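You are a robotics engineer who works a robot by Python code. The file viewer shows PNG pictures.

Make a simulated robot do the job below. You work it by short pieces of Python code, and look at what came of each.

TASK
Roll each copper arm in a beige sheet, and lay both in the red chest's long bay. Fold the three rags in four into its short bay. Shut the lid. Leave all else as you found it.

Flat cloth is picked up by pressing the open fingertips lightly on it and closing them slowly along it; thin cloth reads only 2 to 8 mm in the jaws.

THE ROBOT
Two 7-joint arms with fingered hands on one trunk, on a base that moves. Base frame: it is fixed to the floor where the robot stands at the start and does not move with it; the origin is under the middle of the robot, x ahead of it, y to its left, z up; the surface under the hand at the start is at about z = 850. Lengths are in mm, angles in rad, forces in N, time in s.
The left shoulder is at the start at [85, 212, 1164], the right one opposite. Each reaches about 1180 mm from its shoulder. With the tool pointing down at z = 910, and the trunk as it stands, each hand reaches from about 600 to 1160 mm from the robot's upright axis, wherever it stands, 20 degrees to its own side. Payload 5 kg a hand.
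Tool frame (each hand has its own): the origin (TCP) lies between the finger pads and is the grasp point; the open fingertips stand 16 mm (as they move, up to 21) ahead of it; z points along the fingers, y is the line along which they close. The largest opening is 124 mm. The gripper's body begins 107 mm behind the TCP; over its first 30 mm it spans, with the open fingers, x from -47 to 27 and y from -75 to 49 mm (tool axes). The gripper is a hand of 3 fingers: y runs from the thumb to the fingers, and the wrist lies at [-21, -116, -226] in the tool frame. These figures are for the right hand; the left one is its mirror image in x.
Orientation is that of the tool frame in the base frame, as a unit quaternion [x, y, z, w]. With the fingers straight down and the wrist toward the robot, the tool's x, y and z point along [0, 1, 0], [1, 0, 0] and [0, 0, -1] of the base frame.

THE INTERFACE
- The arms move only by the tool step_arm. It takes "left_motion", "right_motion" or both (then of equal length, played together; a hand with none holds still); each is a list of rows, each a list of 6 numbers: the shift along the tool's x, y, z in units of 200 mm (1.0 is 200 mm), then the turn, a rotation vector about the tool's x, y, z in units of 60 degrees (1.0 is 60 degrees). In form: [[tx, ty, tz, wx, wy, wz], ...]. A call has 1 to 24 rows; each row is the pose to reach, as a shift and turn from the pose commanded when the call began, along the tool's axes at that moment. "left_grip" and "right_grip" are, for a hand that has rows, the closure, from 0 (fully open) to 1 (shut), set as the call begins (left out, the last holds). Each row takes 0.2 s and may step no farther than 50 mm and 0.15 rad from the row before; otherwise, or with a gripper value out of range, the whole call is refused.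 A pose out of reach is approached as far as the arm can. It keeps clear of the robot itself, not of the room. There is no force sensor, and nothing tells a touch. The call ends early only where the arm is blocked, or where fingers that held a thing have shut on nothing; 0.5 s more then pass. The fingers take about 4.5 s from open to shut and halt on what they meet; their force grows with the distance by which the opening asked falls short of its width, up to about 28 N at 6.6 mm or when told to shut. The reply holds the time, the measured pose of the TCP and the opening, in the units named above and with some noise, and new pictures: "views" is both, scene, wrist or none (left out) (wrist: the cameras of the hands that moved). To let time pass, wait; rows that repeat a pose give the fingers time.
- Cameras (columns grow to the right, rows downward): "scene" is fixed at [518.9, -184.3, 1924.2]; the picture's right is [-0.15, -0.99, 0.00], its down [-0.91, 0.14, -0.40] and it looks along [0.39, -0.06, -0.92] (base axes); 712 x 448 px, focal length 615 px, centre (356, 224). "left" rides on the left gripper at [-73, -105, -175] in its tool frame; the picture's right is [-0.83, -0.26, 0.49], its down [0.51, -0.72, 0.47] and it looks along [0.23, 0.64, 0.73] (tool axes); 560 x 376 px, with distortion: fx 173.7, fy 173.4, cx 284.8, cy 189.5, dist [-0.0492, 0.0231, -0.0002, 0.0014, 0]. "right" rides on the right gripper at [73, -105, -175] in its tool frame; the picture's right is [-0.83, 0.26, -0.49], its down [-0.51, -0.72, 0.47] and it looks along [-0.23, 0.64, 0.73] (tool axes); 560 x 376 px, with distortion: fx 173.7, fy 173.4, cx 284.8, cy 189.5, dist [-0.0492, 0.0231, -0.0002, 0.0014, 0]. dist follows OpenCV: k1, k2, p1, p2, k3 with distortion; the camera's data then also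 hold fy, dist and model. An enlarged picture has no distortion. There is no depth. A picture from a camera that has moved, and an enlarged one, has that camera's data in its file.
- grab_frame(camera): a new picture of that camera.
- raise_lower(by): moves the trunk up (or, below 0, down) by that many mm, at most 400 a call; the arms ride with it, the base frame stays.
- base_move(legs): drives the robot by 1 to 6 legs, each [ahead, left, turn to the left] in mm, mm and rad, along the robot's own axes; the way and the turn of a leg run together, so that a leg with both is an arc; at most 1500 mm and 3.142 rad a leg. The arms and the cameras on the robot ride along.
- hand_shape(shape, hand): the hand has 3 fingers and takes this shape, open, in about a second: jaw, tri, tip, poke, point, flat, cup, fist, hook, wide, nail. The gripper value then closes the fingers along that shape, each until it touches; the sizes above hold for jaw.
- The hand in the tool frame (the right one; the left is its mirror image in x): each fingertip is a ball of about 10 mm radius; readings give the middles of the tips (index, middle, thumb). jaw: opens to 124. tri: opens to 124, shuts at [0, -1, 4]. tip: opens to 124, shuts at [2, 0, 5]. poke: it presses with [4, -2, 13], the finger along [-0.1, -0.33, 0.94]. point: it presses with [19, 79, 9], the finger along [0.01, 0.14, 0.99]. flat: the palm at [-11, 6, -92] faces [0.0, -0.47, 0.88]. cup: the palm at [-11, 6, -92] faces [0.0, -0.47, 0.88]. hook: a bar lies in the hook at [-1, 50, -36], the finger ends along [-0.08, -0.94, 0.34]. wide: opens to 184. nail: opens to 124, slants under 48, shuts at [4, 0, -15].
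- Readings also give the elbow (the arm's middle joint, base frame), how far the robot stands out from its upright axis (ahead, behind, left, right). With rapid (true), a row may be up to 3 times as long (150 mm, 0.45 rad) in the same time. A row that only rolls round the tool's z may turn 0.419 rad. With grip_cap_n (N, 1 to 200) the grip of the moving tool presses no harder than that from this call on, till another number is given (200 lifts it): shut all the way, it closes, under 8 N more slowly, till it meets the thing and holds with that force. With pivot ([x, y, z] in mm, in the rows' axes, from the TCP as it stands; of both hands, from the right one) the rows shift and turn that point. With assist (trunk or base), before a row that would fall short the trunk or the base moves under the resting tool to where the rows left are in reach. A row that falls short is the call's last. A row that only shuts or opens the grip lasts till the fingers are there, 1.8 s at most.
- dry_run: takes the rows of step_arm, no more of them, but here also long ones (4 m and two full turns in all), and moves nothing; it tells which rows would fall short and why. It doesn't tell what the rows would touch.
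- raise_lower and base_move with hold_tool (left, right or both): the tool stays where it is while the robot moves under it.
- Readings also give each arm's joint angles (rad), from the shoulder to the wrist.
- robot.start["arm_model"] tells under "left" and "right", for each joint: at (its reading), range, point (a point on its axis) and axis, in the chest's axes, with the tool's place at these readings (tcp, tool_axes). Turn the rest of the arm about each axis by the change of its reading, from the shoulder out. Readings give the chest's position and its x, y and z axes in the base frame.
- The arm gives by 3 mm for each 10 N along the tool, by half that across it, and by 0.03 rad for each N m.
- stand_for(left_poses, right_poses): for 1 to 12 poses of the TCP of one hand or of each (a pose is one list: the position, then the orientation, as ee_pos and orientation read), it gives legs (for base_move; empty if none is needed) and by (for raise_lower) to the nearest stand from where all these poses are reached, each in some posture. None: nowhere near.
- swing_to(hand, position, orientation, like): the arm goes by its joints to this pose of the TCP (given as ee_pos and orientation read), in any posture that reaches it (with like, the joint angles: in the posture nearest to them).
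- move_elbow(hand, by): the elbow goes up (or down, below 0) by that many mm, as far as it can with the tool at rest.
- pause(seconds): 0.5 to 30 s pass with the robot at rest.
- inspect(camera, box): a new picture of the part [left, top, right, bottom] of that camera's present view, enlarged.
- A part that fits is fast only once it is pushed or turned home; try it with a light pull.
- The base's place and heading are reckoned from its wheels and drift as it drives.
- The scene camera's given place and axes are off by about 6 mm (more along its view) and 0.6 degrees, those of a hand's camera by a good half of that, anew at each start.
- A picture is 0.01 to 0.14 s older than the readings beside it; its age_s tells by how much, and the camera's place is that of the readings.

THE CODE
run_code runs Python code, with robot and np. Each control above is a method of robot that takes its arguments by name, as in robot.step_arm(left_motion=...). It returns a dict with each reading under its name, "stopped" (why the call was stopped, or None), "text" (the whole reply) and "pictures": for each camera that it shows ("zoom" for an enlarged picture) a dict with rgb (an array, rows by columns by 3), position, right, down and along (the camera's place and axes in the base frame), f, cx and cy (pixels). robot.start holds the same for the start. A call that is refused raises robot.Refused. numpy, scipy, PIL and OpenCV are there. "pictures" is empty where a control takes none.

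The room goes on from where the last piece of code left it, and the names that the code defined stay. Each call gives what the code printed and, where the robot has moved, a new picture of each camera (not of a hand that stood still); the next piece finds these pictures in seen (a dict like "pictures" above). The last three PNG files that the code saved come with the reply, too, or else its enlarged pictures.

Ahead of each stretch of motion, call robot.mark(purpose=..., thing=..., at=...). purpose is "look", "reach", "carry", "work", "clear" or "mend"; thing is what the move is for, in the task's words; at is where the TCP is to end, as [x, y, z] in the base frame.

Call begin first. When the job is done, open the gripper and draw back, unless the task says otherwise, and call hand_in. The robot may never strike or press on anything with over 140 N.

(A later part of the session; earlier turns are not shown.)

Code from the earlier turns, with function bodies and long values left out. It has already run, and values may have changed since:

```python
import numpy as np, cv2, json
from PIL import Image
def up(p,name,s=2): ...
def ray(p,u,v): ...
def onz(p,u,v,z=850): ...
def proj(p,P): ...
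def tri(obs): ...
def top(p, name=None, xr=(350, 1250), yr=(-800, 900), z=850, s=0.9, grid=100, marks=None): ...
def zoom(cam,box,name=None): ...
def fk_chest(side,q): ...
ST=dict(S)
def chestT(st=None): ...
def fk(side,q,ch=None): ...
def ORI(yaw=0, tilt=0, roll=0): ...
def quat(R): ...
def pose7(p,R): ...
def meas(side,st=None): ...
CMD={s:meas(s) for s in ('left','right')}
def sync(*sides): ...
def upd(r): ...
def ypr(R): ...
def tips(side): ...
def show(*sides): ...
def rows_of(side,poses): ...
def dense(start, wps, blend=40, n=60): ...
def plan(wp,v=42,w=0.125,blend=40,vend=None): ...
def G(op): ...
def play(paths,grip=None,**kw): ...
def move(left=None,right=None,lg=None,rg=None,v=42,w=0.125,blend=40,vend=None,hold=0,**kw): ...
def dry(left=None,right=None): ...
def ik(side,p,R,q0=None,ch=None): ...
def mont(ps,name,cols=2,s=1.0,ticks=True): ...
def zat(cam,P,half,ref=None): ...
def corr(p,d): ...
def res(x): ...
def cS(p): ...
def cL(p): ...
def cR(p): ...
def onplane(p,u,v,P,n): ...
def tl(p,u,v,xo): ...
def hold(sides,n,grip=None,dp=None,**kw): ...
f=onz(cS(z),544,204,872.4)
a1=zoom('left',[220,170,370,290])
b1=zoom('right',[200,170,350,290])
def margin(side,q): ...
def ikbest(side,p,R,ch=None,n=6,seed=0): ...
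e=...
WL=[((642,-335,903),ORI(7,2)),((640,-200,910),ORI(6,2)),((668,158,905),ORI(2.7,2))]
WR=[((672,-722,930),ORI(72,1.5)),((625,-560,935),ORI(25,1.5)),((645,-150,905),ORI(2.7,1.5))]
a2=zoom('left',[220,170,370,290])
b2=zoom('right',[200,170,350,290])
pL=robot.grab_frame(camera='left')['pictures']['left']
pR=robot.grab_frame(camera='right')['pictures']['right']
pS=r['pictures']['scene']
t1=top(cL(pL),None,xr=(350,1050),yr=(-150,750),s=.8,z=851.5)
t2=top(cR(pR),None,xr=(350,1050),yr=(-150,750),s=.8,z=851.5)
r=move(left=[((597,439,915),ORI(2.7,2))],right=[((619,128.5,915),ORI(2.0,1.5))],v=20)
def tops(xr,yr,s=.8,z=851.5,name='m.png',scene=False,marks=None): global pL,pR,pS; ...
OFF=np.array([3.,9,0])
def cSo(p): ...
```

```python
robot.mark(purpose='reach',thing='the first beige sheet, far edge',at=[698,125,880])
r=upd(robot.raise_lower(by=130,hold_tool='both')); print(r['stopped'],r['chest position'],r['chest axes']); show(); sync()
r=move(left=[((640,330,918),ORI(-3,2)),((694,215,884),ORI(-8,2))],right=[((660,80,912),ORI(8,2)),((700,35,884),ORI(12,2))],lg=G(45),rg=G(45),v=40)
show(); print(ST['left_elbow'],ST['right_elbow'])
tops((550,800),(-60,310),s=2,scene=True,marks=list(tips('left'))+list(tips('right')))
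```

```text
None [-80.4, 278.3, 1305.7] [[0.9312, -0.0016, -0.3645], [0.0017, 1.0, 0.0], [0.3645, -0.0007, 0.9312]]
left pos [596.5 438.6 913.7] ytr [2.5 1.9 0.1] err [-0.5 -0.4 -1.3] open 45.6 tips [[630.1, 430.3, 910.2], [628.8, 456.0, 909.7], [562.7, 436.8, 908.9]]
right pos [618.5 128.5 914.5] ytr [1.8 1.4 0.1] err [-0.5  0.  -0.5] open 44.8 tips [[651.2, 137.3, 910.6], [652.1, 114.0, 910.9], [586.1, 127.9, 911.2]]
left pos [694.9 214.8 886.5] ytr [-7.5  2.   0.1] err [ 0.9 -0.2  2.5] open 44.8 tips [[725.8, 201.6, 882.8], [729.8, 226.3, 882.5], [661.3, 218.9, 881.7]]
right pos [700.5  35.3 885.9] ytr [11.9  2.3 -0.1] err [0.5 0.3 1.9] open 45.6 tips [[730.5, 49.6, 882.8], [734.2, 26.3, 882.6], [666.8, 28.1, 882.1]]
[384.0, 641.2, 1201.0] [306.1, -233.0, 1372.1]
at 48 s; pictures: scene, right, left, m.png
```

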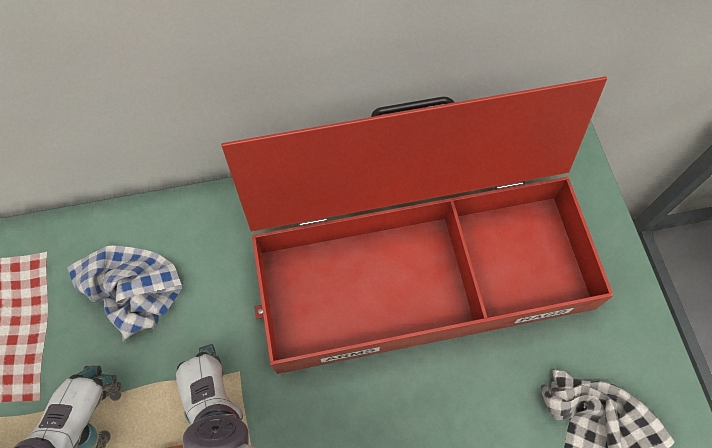

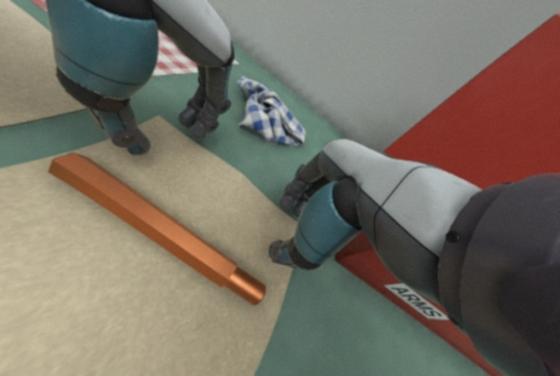

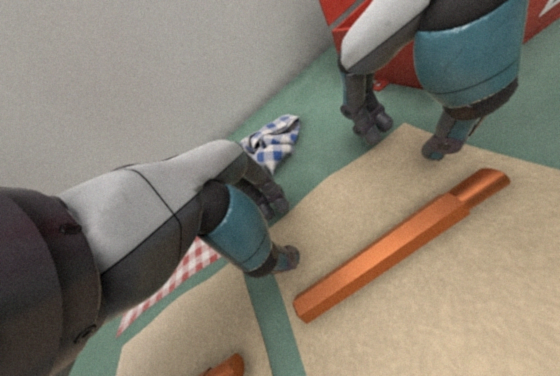

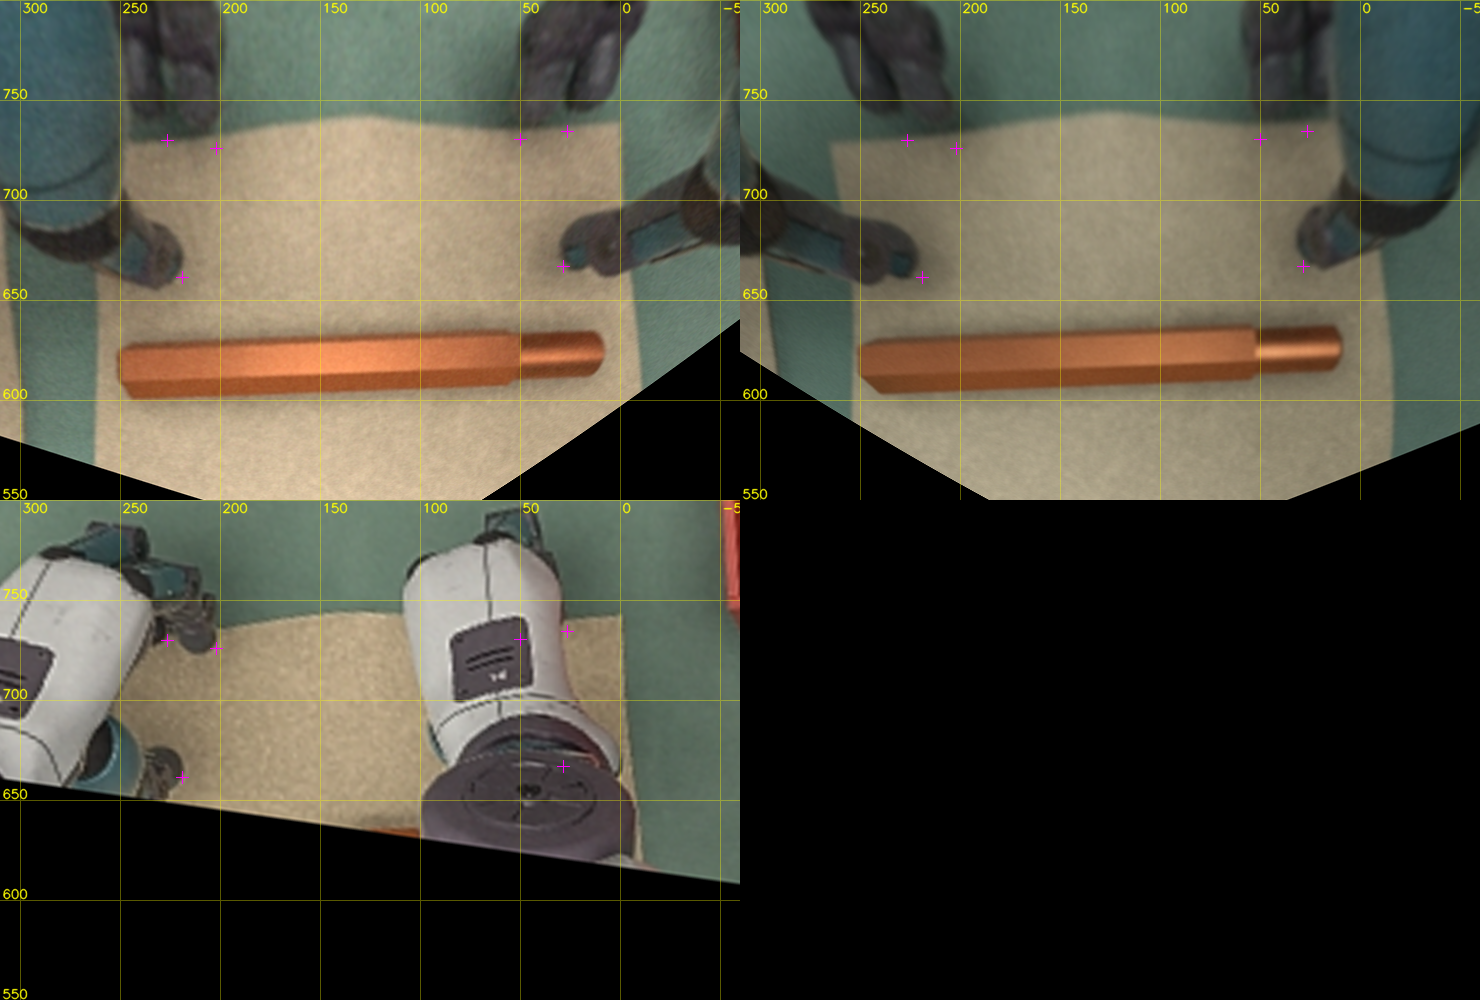

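```python
sync()
r=move(left=[((689.5,214,868.5),ORI(-7,2))],right=[((697.5,36,868.5),ORI(11,2))],v=8)
show(); print(ST['left_fingertips'],ST['right_fingertips'])
```

```text
left pos [689.4 215.1 868.6] ytr [-7.1  2.2  0.1] err [-0.1  1.1  0.1] open 44.8 tips [[720.4, 202.2, 865.0], [724.2, 226.9, 864.7], [655.8, 219.0, 863.7]]
right pos [697.4  35.6 870.7] ytr [11.4  1.8  0.1] err [-0.1 -0.4  2.2] open 45.6 tips [[727.4, 49.6, 867.3], [731.0, 26.4, 867.0], [665.2, 29.7, 867.5]]
[[-9.0, 32.2, 4.8], [16.0, 32.9, 5.2], [-0.3, -34.0, 3.6]] [[7.8, 32.1, 4.4], [-15.7, 31.0, 4.6], [0.6, -32.8, 2.2]]
at 49 s; pictures: scene, right, left
```

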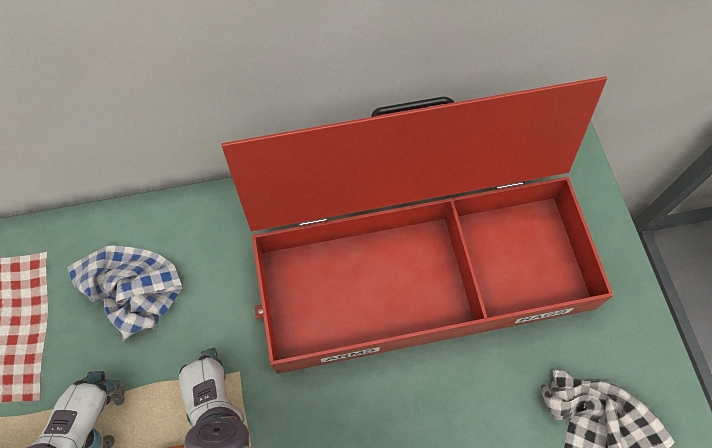

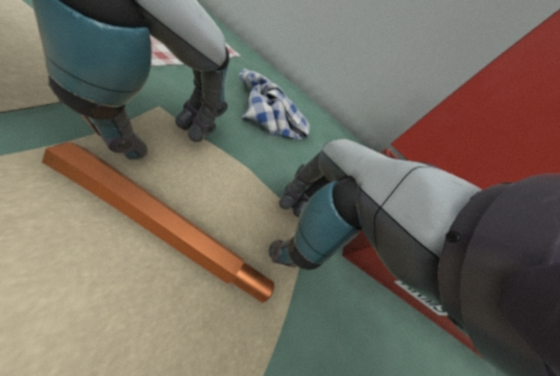

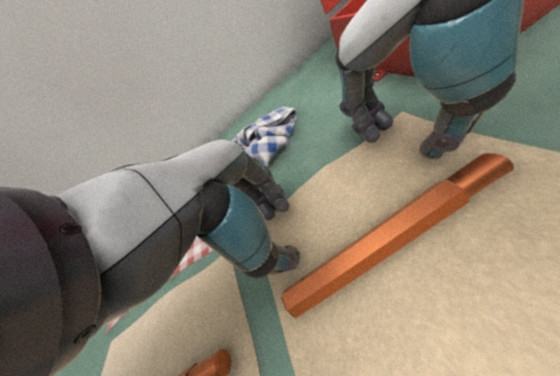

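```python
r=hold(['left'],1,dp=[0,0,-3]); show('left')
ez=meas('left')[0][2]-CMD['left'][0][2]
if ez<1.2:
    r=hold(['left'],1,dp=[0,0,-(2-max(ez,0))]); show('left')
def lin(side,dp,n,extra=0):
    p,R=CMD[side]; return [(p+np.array(dp,float)*min(1,(i+1)/n),R) for i in range(n+extra)]
r=play({'left':lin('left',[-12,1.5,0],8,3),'right':lin('right',[-12,-2,0],8,3)},{'left':1,'right':1})
show(); print(ST['left_fingertips'],ST['right_fingertips'])
def views(boxL=(230,80,530,330),boxR=(40,80,340,330),name='m.png',s=1.25):
    a=zoom('left',boxL);b=zoom('right',boxR);mont([a,b],name,s=s); return a,b
views();
```

```text
left pos [688.8 214.2 867.5] ytr [-7.2  2.1 -0. ] err [-0.7  0.2  2. ] open 44.8 tips [[719.8, 201.2, 863.9], [723.6, 225.9, 863.5], [655.2, 218.2, 862.6]]
left pos [677.2 216.  865.8] ytr [-7.2  2.2  0.1] err [-0.3  0.5  0.3] open 0.0 tips [[678.0, 206.3, 860.9], [679.3, 232.2, 862.6], [672.6, 219.0, 862.5]]
right pos [685.1  34.4 870.4] ytr [11.3  1.8  0.1] err [-0.4  0.4  1.9] open 0.0 tips [[687.9, 43.4, 865.9], [687.7, 20.2, 867.4], [678.6, 31.9, 865.3]]
[[-9.5, 1.8, 5.0], [16.3, -0.1, 3.2], [2.4, -5.1, 3.1]] [[8.3, 4.4, 4.7], [-14.4, -0.3, 3.0], [-1.2, -7.0, 4.9]]
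at 53 s; pictures: scene, right, left, m.png
```

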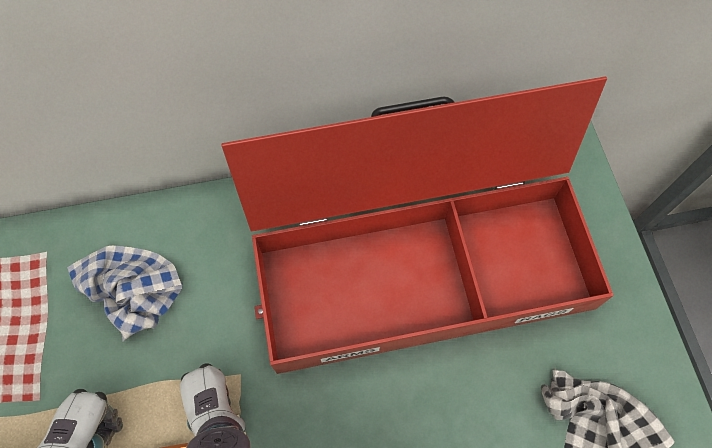

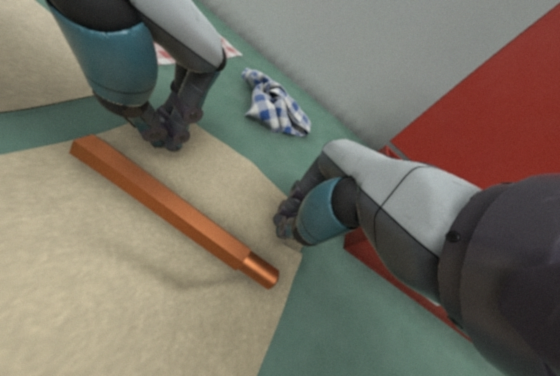

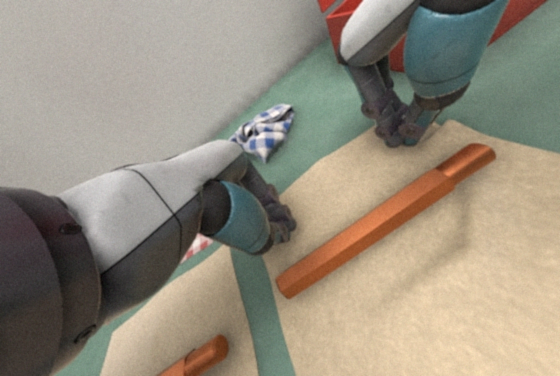

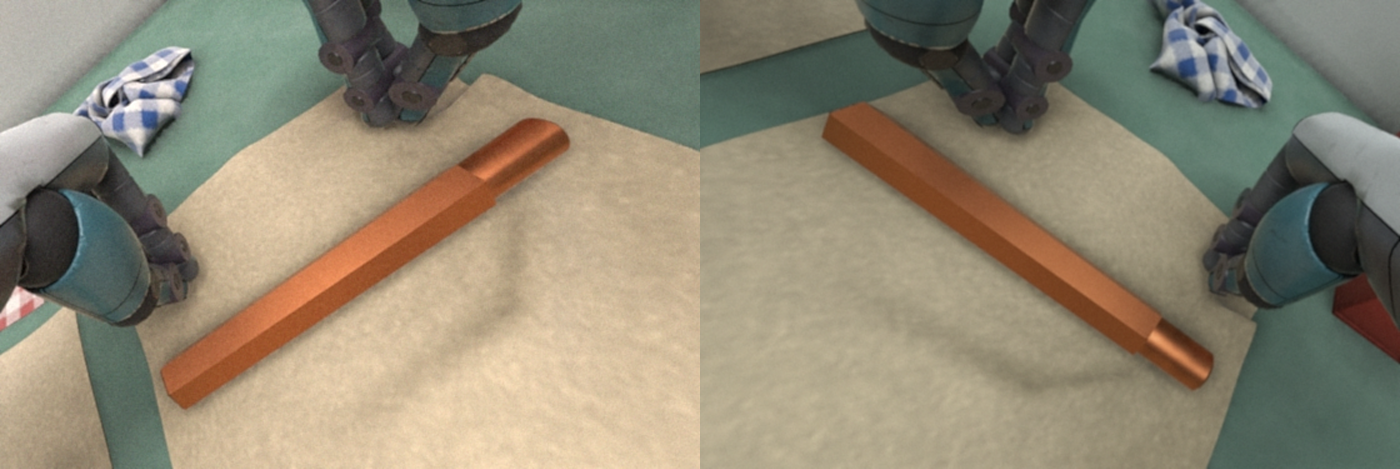

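```python
a=zoom('left',[360,90,480,170]);b=zoom('right',[110,90,230,170]);c=zoom('scene',[70,350,260,448]);d=zoom('right',[240,180,340,270])
mont([a,b,c,d],'m2.png')
tops((450,800),(-60,310),s=2,scene=False,marks=list(tips('left'))+list(tips('right')))
```

```text
at 56 s; pictures: m2.png, m.png
```

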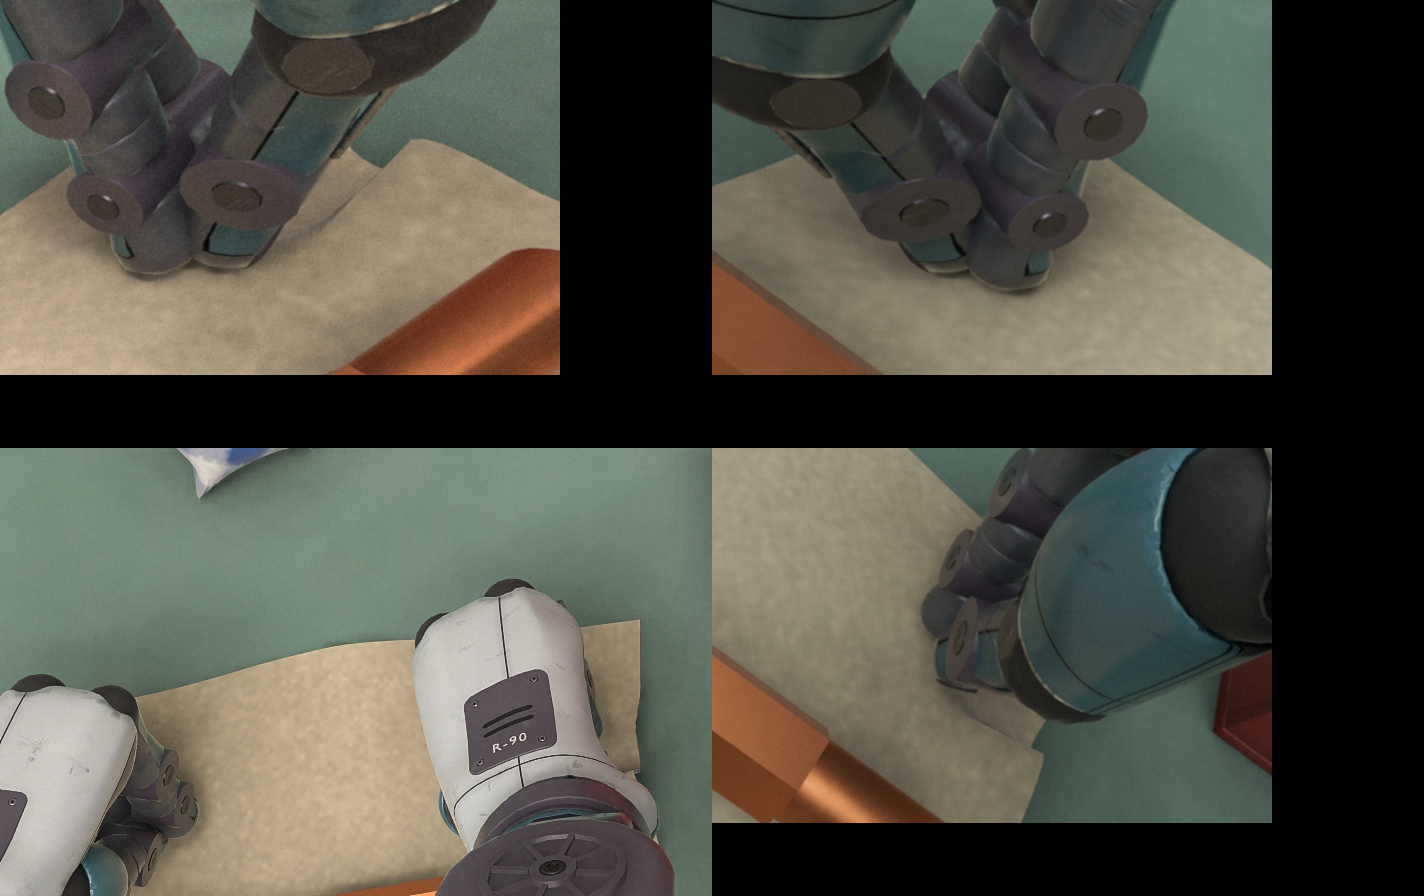

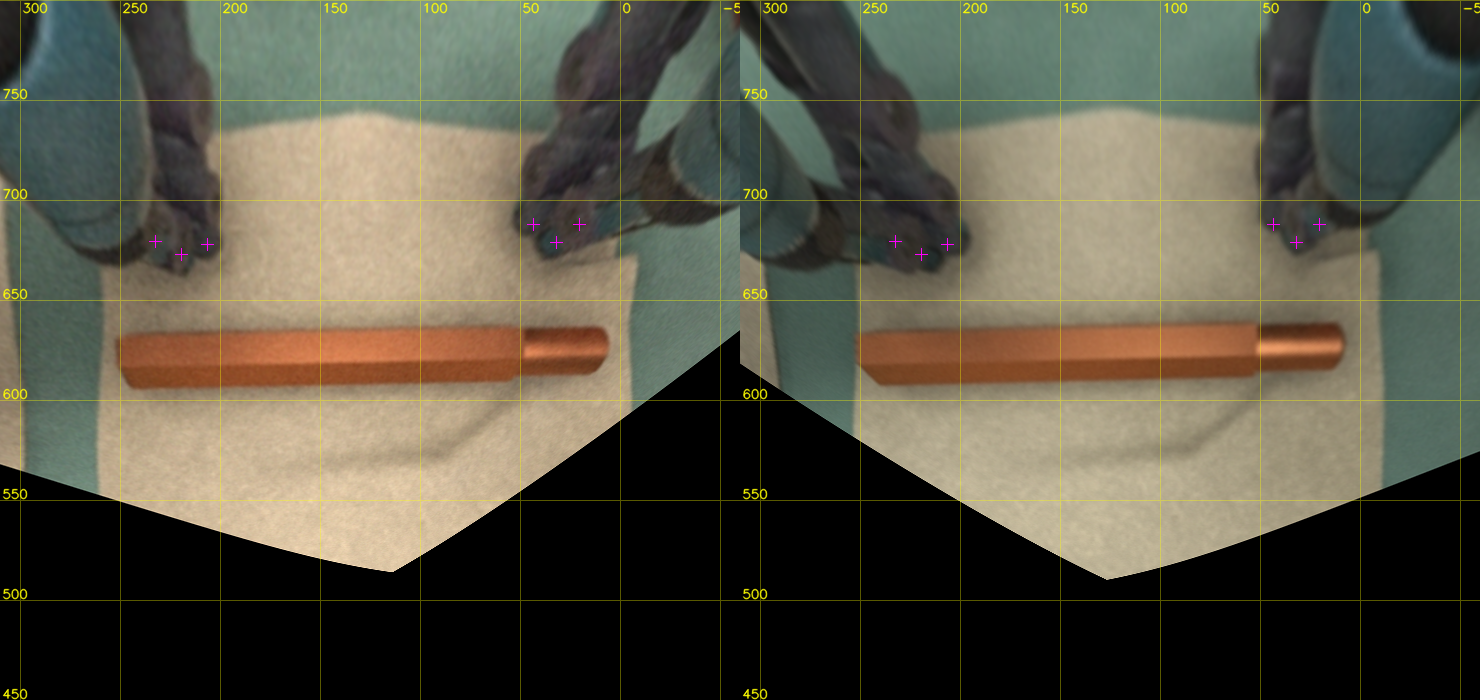

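```python
robot.mark(purpose='work',thing='the first beige sheet',at=[722,125,866])
r=hold(['left'],1,dp=[0,0,-1.7]); show('left')
r=play({'left':lin('left',[40,2,0],8,0),'right':lin('right',[40,2,0],8,0)})
show(); print(ST['left_fingertips'],ST['right_fingertips'])
tops((450,820),(-60,310),s=2,scene=True,marks=list(tips('left'))+list(tips('right')))
```

```text
left pos [677.3 215.9 865.6] ytr [-7.2  2.2  0.1] err [-0.2  0.4  1.8] open 0.0 tips [[677.5, 205.8, 860.9], [679.4, 232.1, 862.4], [671.5, 218.7, 862.6]]
left pos [715.6 216.7 865.7] ytr [-7.2  2.  -0.1] err [-1.9 -0.8  1.9] open 0.0 tips [[715.9, 206.9, 861.7], [717.7, 232.9, 862.5], [709.8, 219.4, 862.7]]
right pos [724.3  36.5 870.7] ytr [11.4  1.8  0.1] err [-1.2  0.5  2.2] open 0.0 tips [[727.1, 45.5, 866.2], [727.0, 22.4, 867.7], [718.4, 33.5, 866.8]]
[[-9.7, 1.4, 4.1], [16.3, -0.1, 3.2], [2.0, -6.2, 2.8]] [[8.3, 4.4, 4.7], [-14.4, -0.3, 3.0], [-1.8, -6.5, 3.7]]
at 58 s; pictures: scene, right, left, m.png
```

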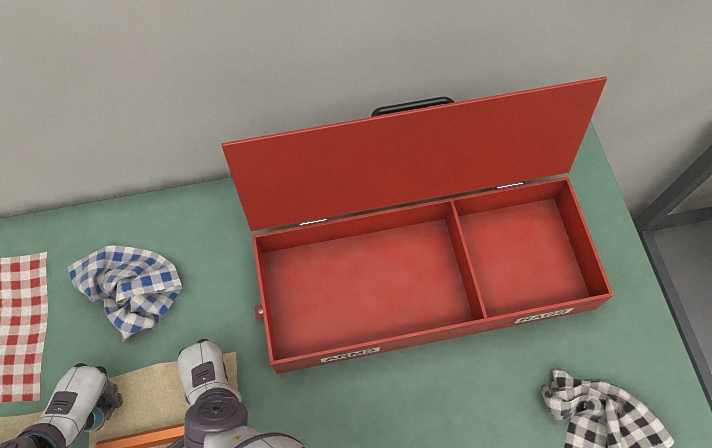

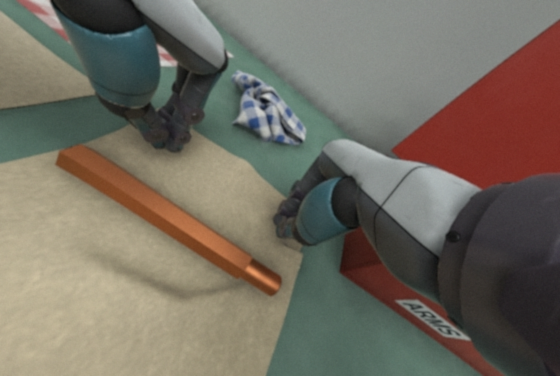

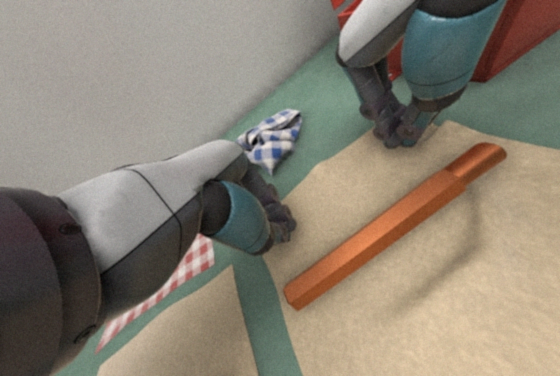

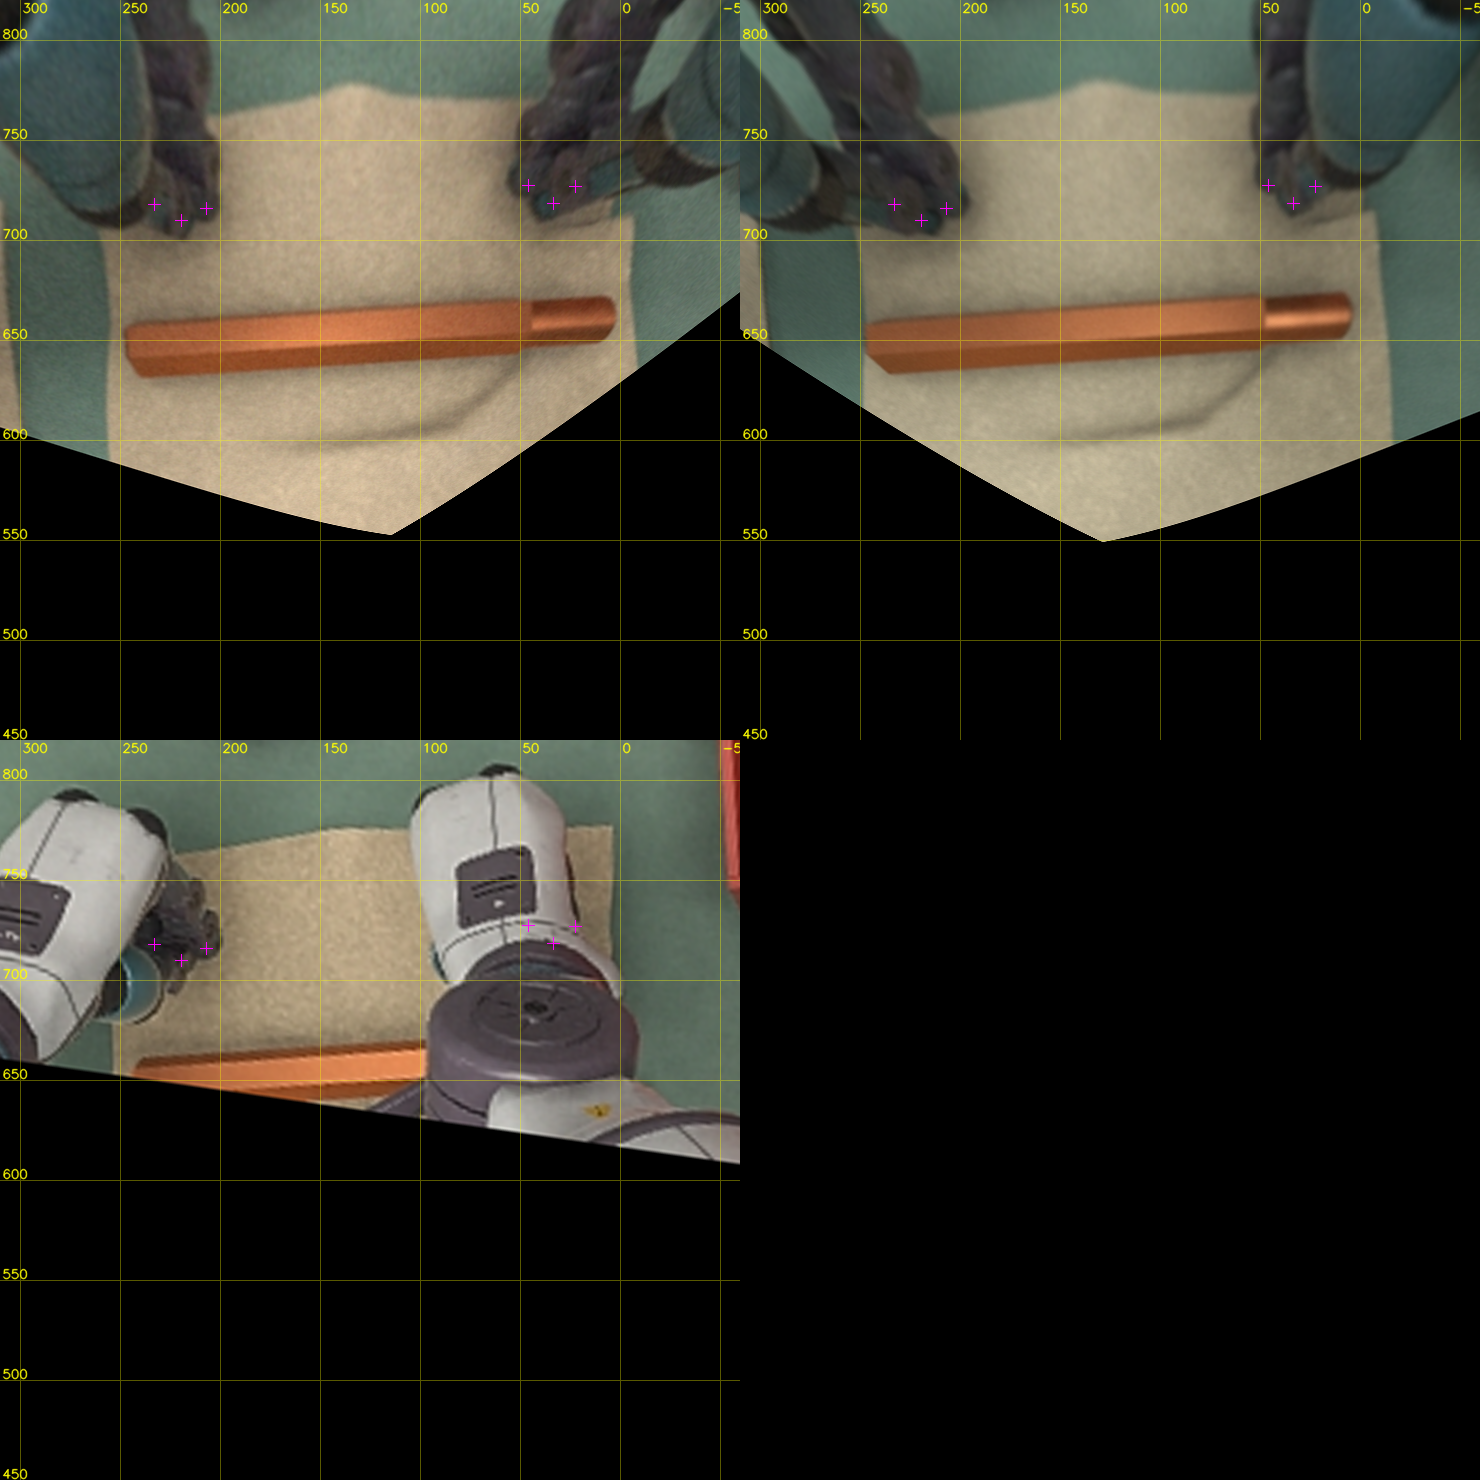

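```python
def sweep(pa,pb,xr,yr,zs,s=1.5,win=9):
    def prep(p,z):
        g=top(p,None,xr=xr,yr=yr,z=z,s=s,grid=0).astype(np.float32).mean(2); valid=g>0
        g=cv2.GaussianBlur(g,(0,0),.8); m=cv2.GaussianBlur(g,(0,0),4); return (g-m),valid
    C=[]
    for z in zs:
        a,va=prep(pa,z);b,vb=prep(pb,z); f=lambda x:cv2.GaussianBlur(x,(0,0),win/2)
        C.append(f(a*b)/np.sqrt(f(a*a)*f(b*b)+1e-3)*(va&vb))
    C=np.array(C); return np.array(zs)[C.argmax(0)],C.max(0)
a=zoom('left',[300,110,540,340]);b=zoom('right',[50,110,310,350])
H,Cf=sweep(cL(a),cR(b),(560,790),(0,250),np.arange(835,885,.5),s=2,win=12)
import matplotlib; matplotlib.use('Agg'); import matplotlib.pyplot as plt
plt.figure(figsize=(12,9)); plt.imshow(np.where(Cf>.25,H,np.nan),extent=[250,0,560,790],cmap='turbo'); plt.colorbar(); plt.savefig('h.png',dpi=80); plt.close()
c=zoom('left',[380,170,520,290]);d=zoom('right',[110,230,290,340]);e=zoom('left',[290,130,400,210]);f=zoom('right',[170,120,290,200]); mont([c,d,e,f],'m.png',s=1.2)
```

```text
Traceback (most recent call last):
  File "code35", line 13, in <module>
    import matplotlib; matplotlib.use('Agg'); import matplotlib.pyplot as plt
    ^^^^^^^^^^^^^^^^^
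ModuleNotFoundError: No module named 'matplotlib'
at 60 s; pictures: 126_zoom.png, 127_zoom.png
```

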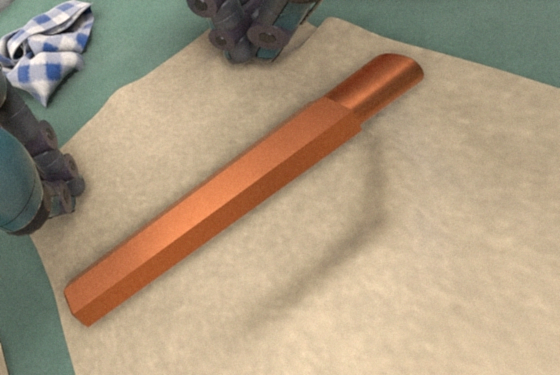

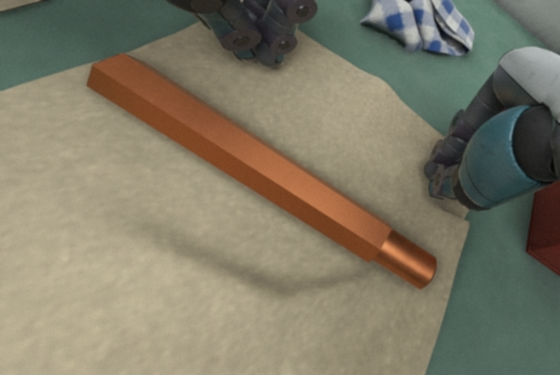

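```python
def hshow(H,Cf,lo,hi,name,th=.25,s=2):
    im=cv2.applyColorMap(np.clip((H-lo)/(hi-lo)*255,0,255).astype(np.uint8),cv2.COLORMAP_TURBO)[...,::-1].copy(); im[Cf<th]=0
    im=cv2.resize(im,None,fx=s,fy=s,interpolation=cv2.INTER_NEAREST)
    if name: Image.fromarray(im).save(name)
    return im
med=np.median(H[Cf>.4]); print(med,(Cf>.4).mean())
hshow(H,Cf,med-6,med+14,'h.png')
c=zoom('left',[380,170,520,290]);d=zoom('right',[110,230,290,340]);e=zoom('left',[290,130,400,210]);f=zoom('right',[170,120,290,200]); mont([c,d,e,f],'m.png',s=1.2)
```

```text
863.0 0.2994478260869565
at 63 s; pictures: h.png, m.png
```

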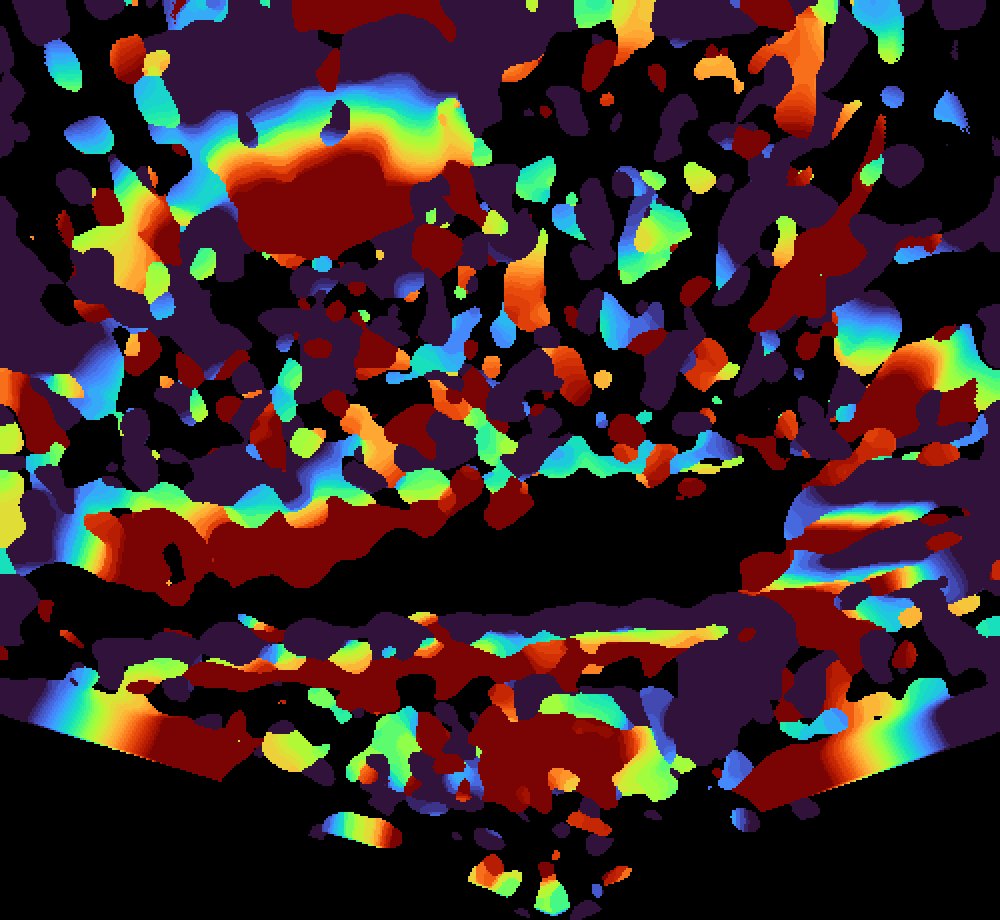

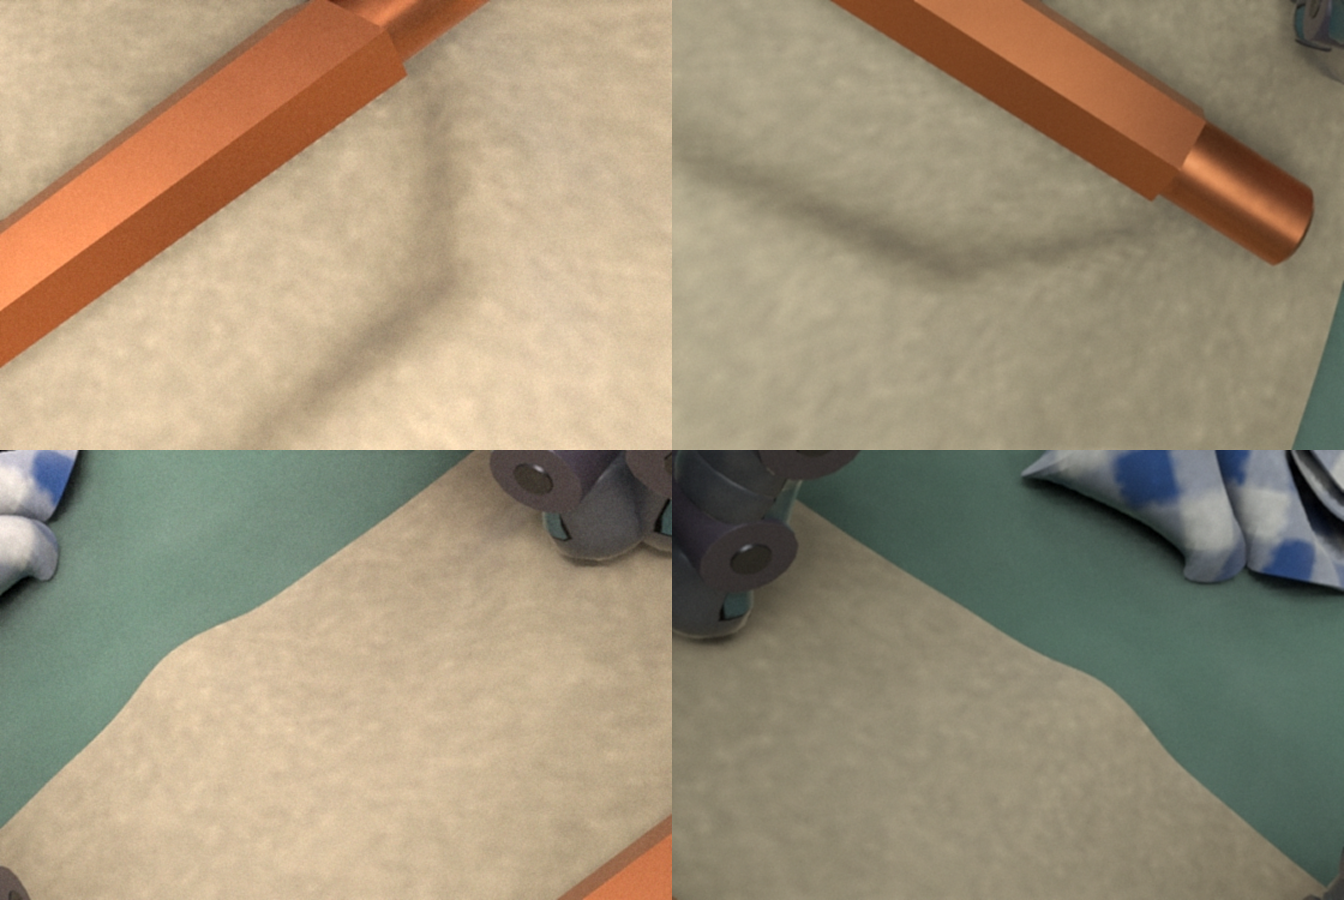

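```python
robot.mark(purpose='mend',thing='the first beige sheet, far edge',at=[722,125,868])
r=move(left=[((716,215,880),ORI(-5,1))],right=[((725,35,884),ORI(11.5,1))],v=12)
r=hold(['left','right'],7,{'left':G(59),'right':G(60)},dp={'left':[0,-1,0],'right':[3,0,0]})
show()
r=move(left=[((716,213,865),ORI(-4,0.5))],right=[((728,35,868.8),ORI(12,0.5))],v=9)
show(); print(ST['left_fingertips'],ST['right_fingertips'])
r=play({'left':lin('left',[-8,0,0],5),'right':lin('right',[-8,-1,0],5)},{'left':G(42),'right':G(43)},grip_cap_n=7.5)
show(); print(ST['left_fingertips'],ST['right_fingertips'],ST['time_s'])
views();
```

```text
left pos [715.4 215.2 879.6] ytr [-5.4  1.2 -0.2] err [-0.6  1.2 -0.4] open 59.1 tips [[753.9, 203.6, 875.4], [756.0, 227.6, 875.4], [675.0, 218.6, 874.8]]
right pos [727.4  34.6 884.2] ytr [11.9  0.8 -0.1] err [-0.6 -0.4  0.2] open 58.6 tips [[763.8, 51.0, 879.2], [770.5, 27.4, 880.0], [687.6, 26.0, 880.1]]
left pos [715.3 213.9 866.8] ytr [-4.3  0.6 -0.2] err [-0.7  0.9  1.8] open 59.1 tips [[753.9, 203.1, 862.1], [755.6, 227.1, 862.1], [674.8, 216.5, 862.5]]
right pos [727.5  35.4 870.5] ytr [12.5  0.7  0.1] err [-0.5  0.4  1.7] open 58.9 tips [[764.3, 51.4, 866.0], [770.6, 28.7, 866.1], [687.8, 26.4, 866.5]]
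[[-7.9, 39.3, 5.1], [16.2, 39.1, 5.0], [-0.4, -40.6, 3.9]] [[7.7, 39.3, 5.0], [-15.9, 40.6, 4.8], [-0.2, -40.8, 3.5]]
left pos [707.2 213.6 865.6] ytr [-4.5  0.7 -0.1] err [-0.8  0.6  0.6] open 37.3 tips [[730.7, 203.5, 861.4], [736.8, 227.3, 861.7], [682.5, 215.3, 862.5]]
right pos [719.8  33.8 869.5] ytr [12.3  0.5  0.1] err [-0.2 -0.2  0.7] open 38.6 tips [[744.0, 46.9, 866.2], [749.9, 24.4, 865.8], [693.4, 29.5, 866.1]]
[[-8.2, 24.2, 4.5], [16.0, 28.4, 4.2], [-0.2, -24.8, 2.8]] [[7.6, 26.4, 3.5], [-15.6, 27.4, 3.9], [1.4, -26.7, 3.2]] 68.6
at 69 s; pictures: scene, right, left, m.png
```

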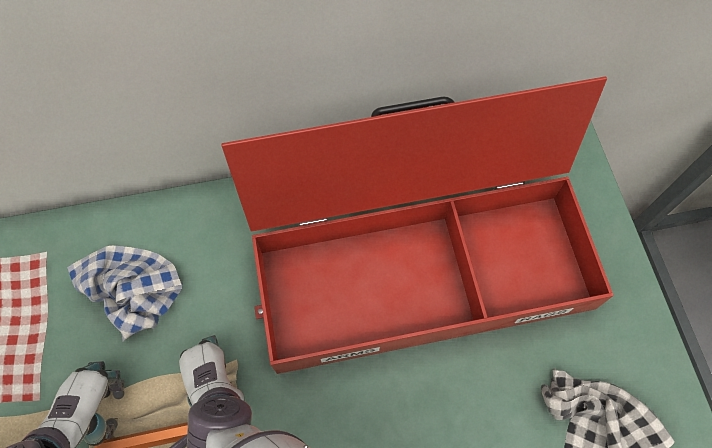

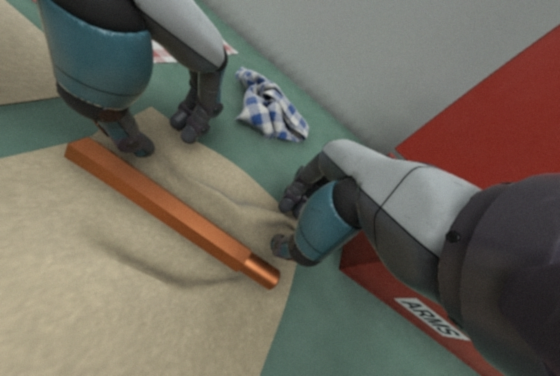

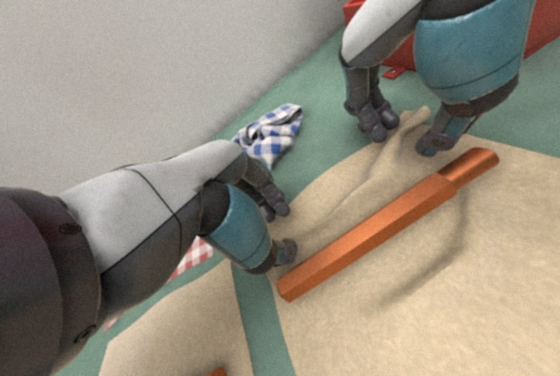

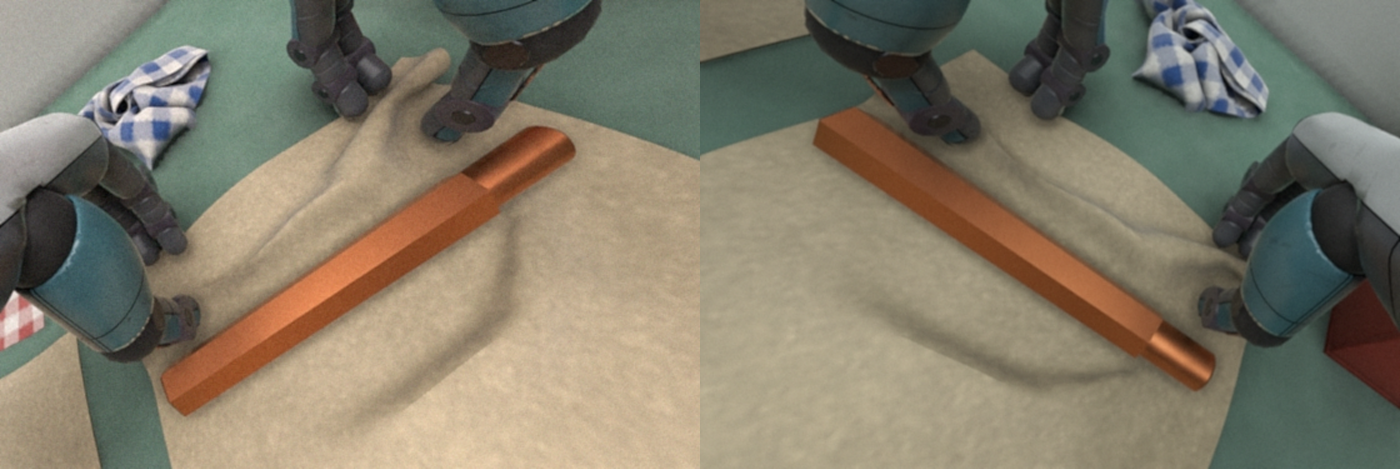

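```python
def lin2(side,dp,n,dz=0,extra=0):
    p,R=CMD[side]; return [(p+np.array(dp,float)*min(1,(i+1)/n)+[0,0,dz],R) for i in range(n+extra)]
r=play({'left':lin2('left',[-9,0,0],5,-2.2),'right':lin2('right',[-8,-1,0],5,-1.5)},{'left':G(20),'right':G(21)},grip_cap_n=7.5)
show(); print(ST['left_fingertips'],ST['right_fingertips'],ST['time_s'])
a=zoom('left',[350,80,480,170]);b=zoom('right',[100,80,230,170]);c=zoom('scene',[70,350,260,448]);d=zoom('left',[230,80,530,330])
mont([a,b,c,d],'m.png')
```

```text
left pos [698.7 212.7 865.4] ytr [-4.5  0.9 -0.2] err [-0.3 -0.3  2.6] open 19.7 tips [[713.0, 204.1, 862.0], [718.1, 226.6, 861.5], [682.4, 212.9, 863.0]]
right pos [711.9  33.9 869. ] ytr [12.5  0.4  0.2] err [-0.1  0.9  1.7] open 21.9 tips [[725.9, 44.8, 865.7], [734.6, 24.0, 866.0], [695.4, 31.3, 867.4]]
[[-7.4, 14.9, 3.7], [15.4, 18.2, 4.1], [-1.1, -16.3, 2.1]] [[7.6, 16.0, 3.4], [-14.6, 20.0, 3.1], [1.0, -16.7, 1.5]] 70.1
at 70 s; pictures: scene, right, left, m.png
```

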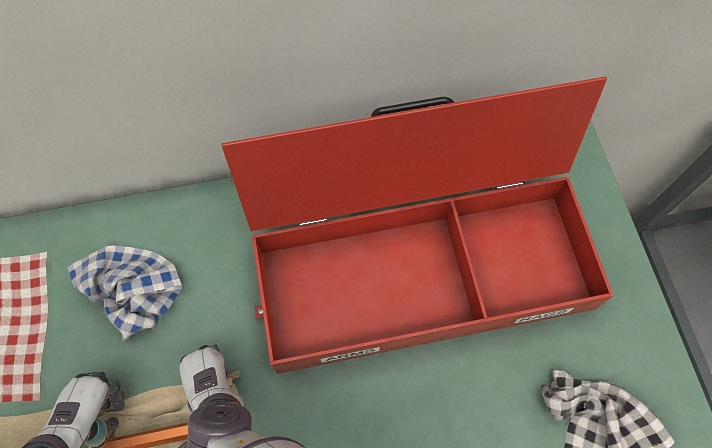

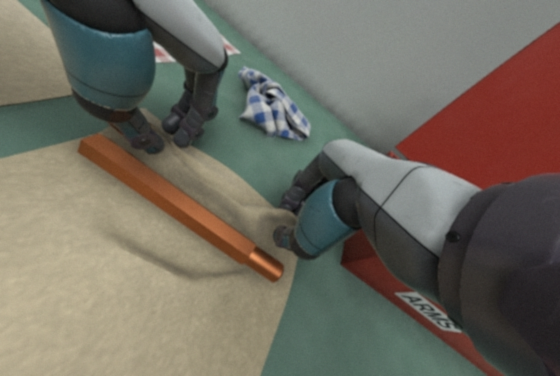

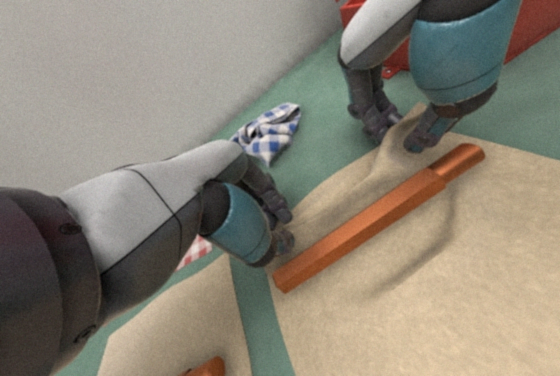

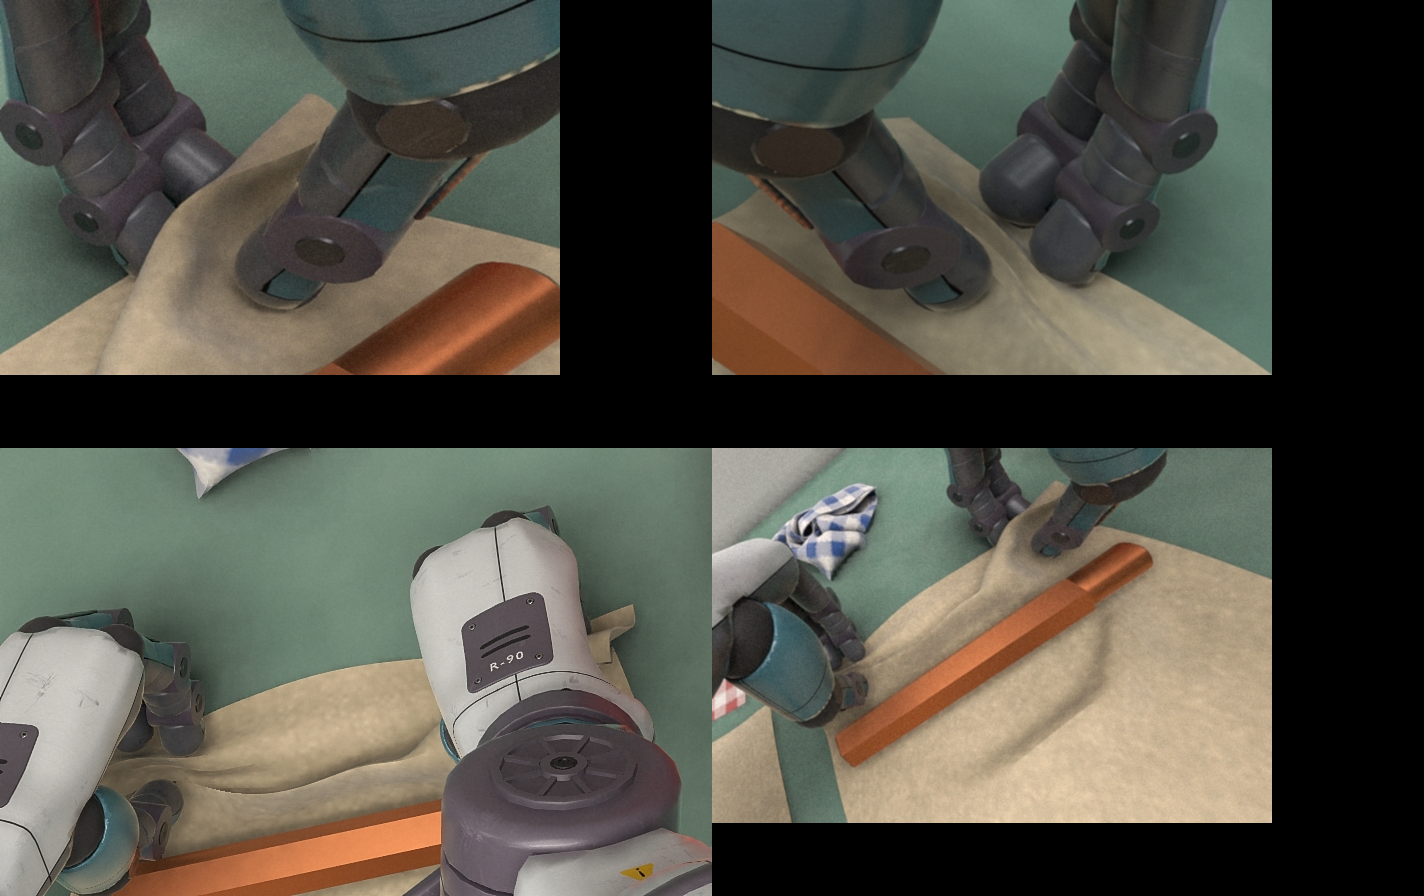

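```python
r=play({'left':lin2('left',[-4,0,0],4,0,3),'right':lin2('right',[-4,-1,0],4,0,3)},{'left':1,'right':1},grip_cap_n=7.5)
show(); print(ST['left_fingertips'],ST['right_fingertips'],ST['time_s'])
a=zoom('left',[350,80,480,170]);b=zoom('right',[100,80,230,170]);c=zoom('scene',[70,350,260,448]);d=zoom('left',[230,80,530,330])
mont([a,b,c,d],'m.png')
```

```text
left pos [694.7 213.  864.7] ytr [-4.5  0.8 -0.1] err [-0.3  0.   1.9] open 9.2 tips [[703.1, 204.6, 861.3], [707.5, 227.1, 860.9], [685.0, 212.9, 862.9]]
right pos [708.   32.5 868.9] ytr [12.3  0.5  0.1] err [0.  0.5 1.6] open 9.2 tips [[715.5, 43.4, 865.4], [722.9, 20.5, 864.2], [698.0, 30.8, 866.4]]
[[-7.7, 9.0, 3.5], [15.1, 11.6, 3.9], [-0.9, -9.7, 1.7]] [[9.0, 9.6, 3.6], [-14.9, 12.0, 4.8], [0.5, -10.1, 2.4]] 72.2
at 72 s; pictures: scene, right, left, m.png
```

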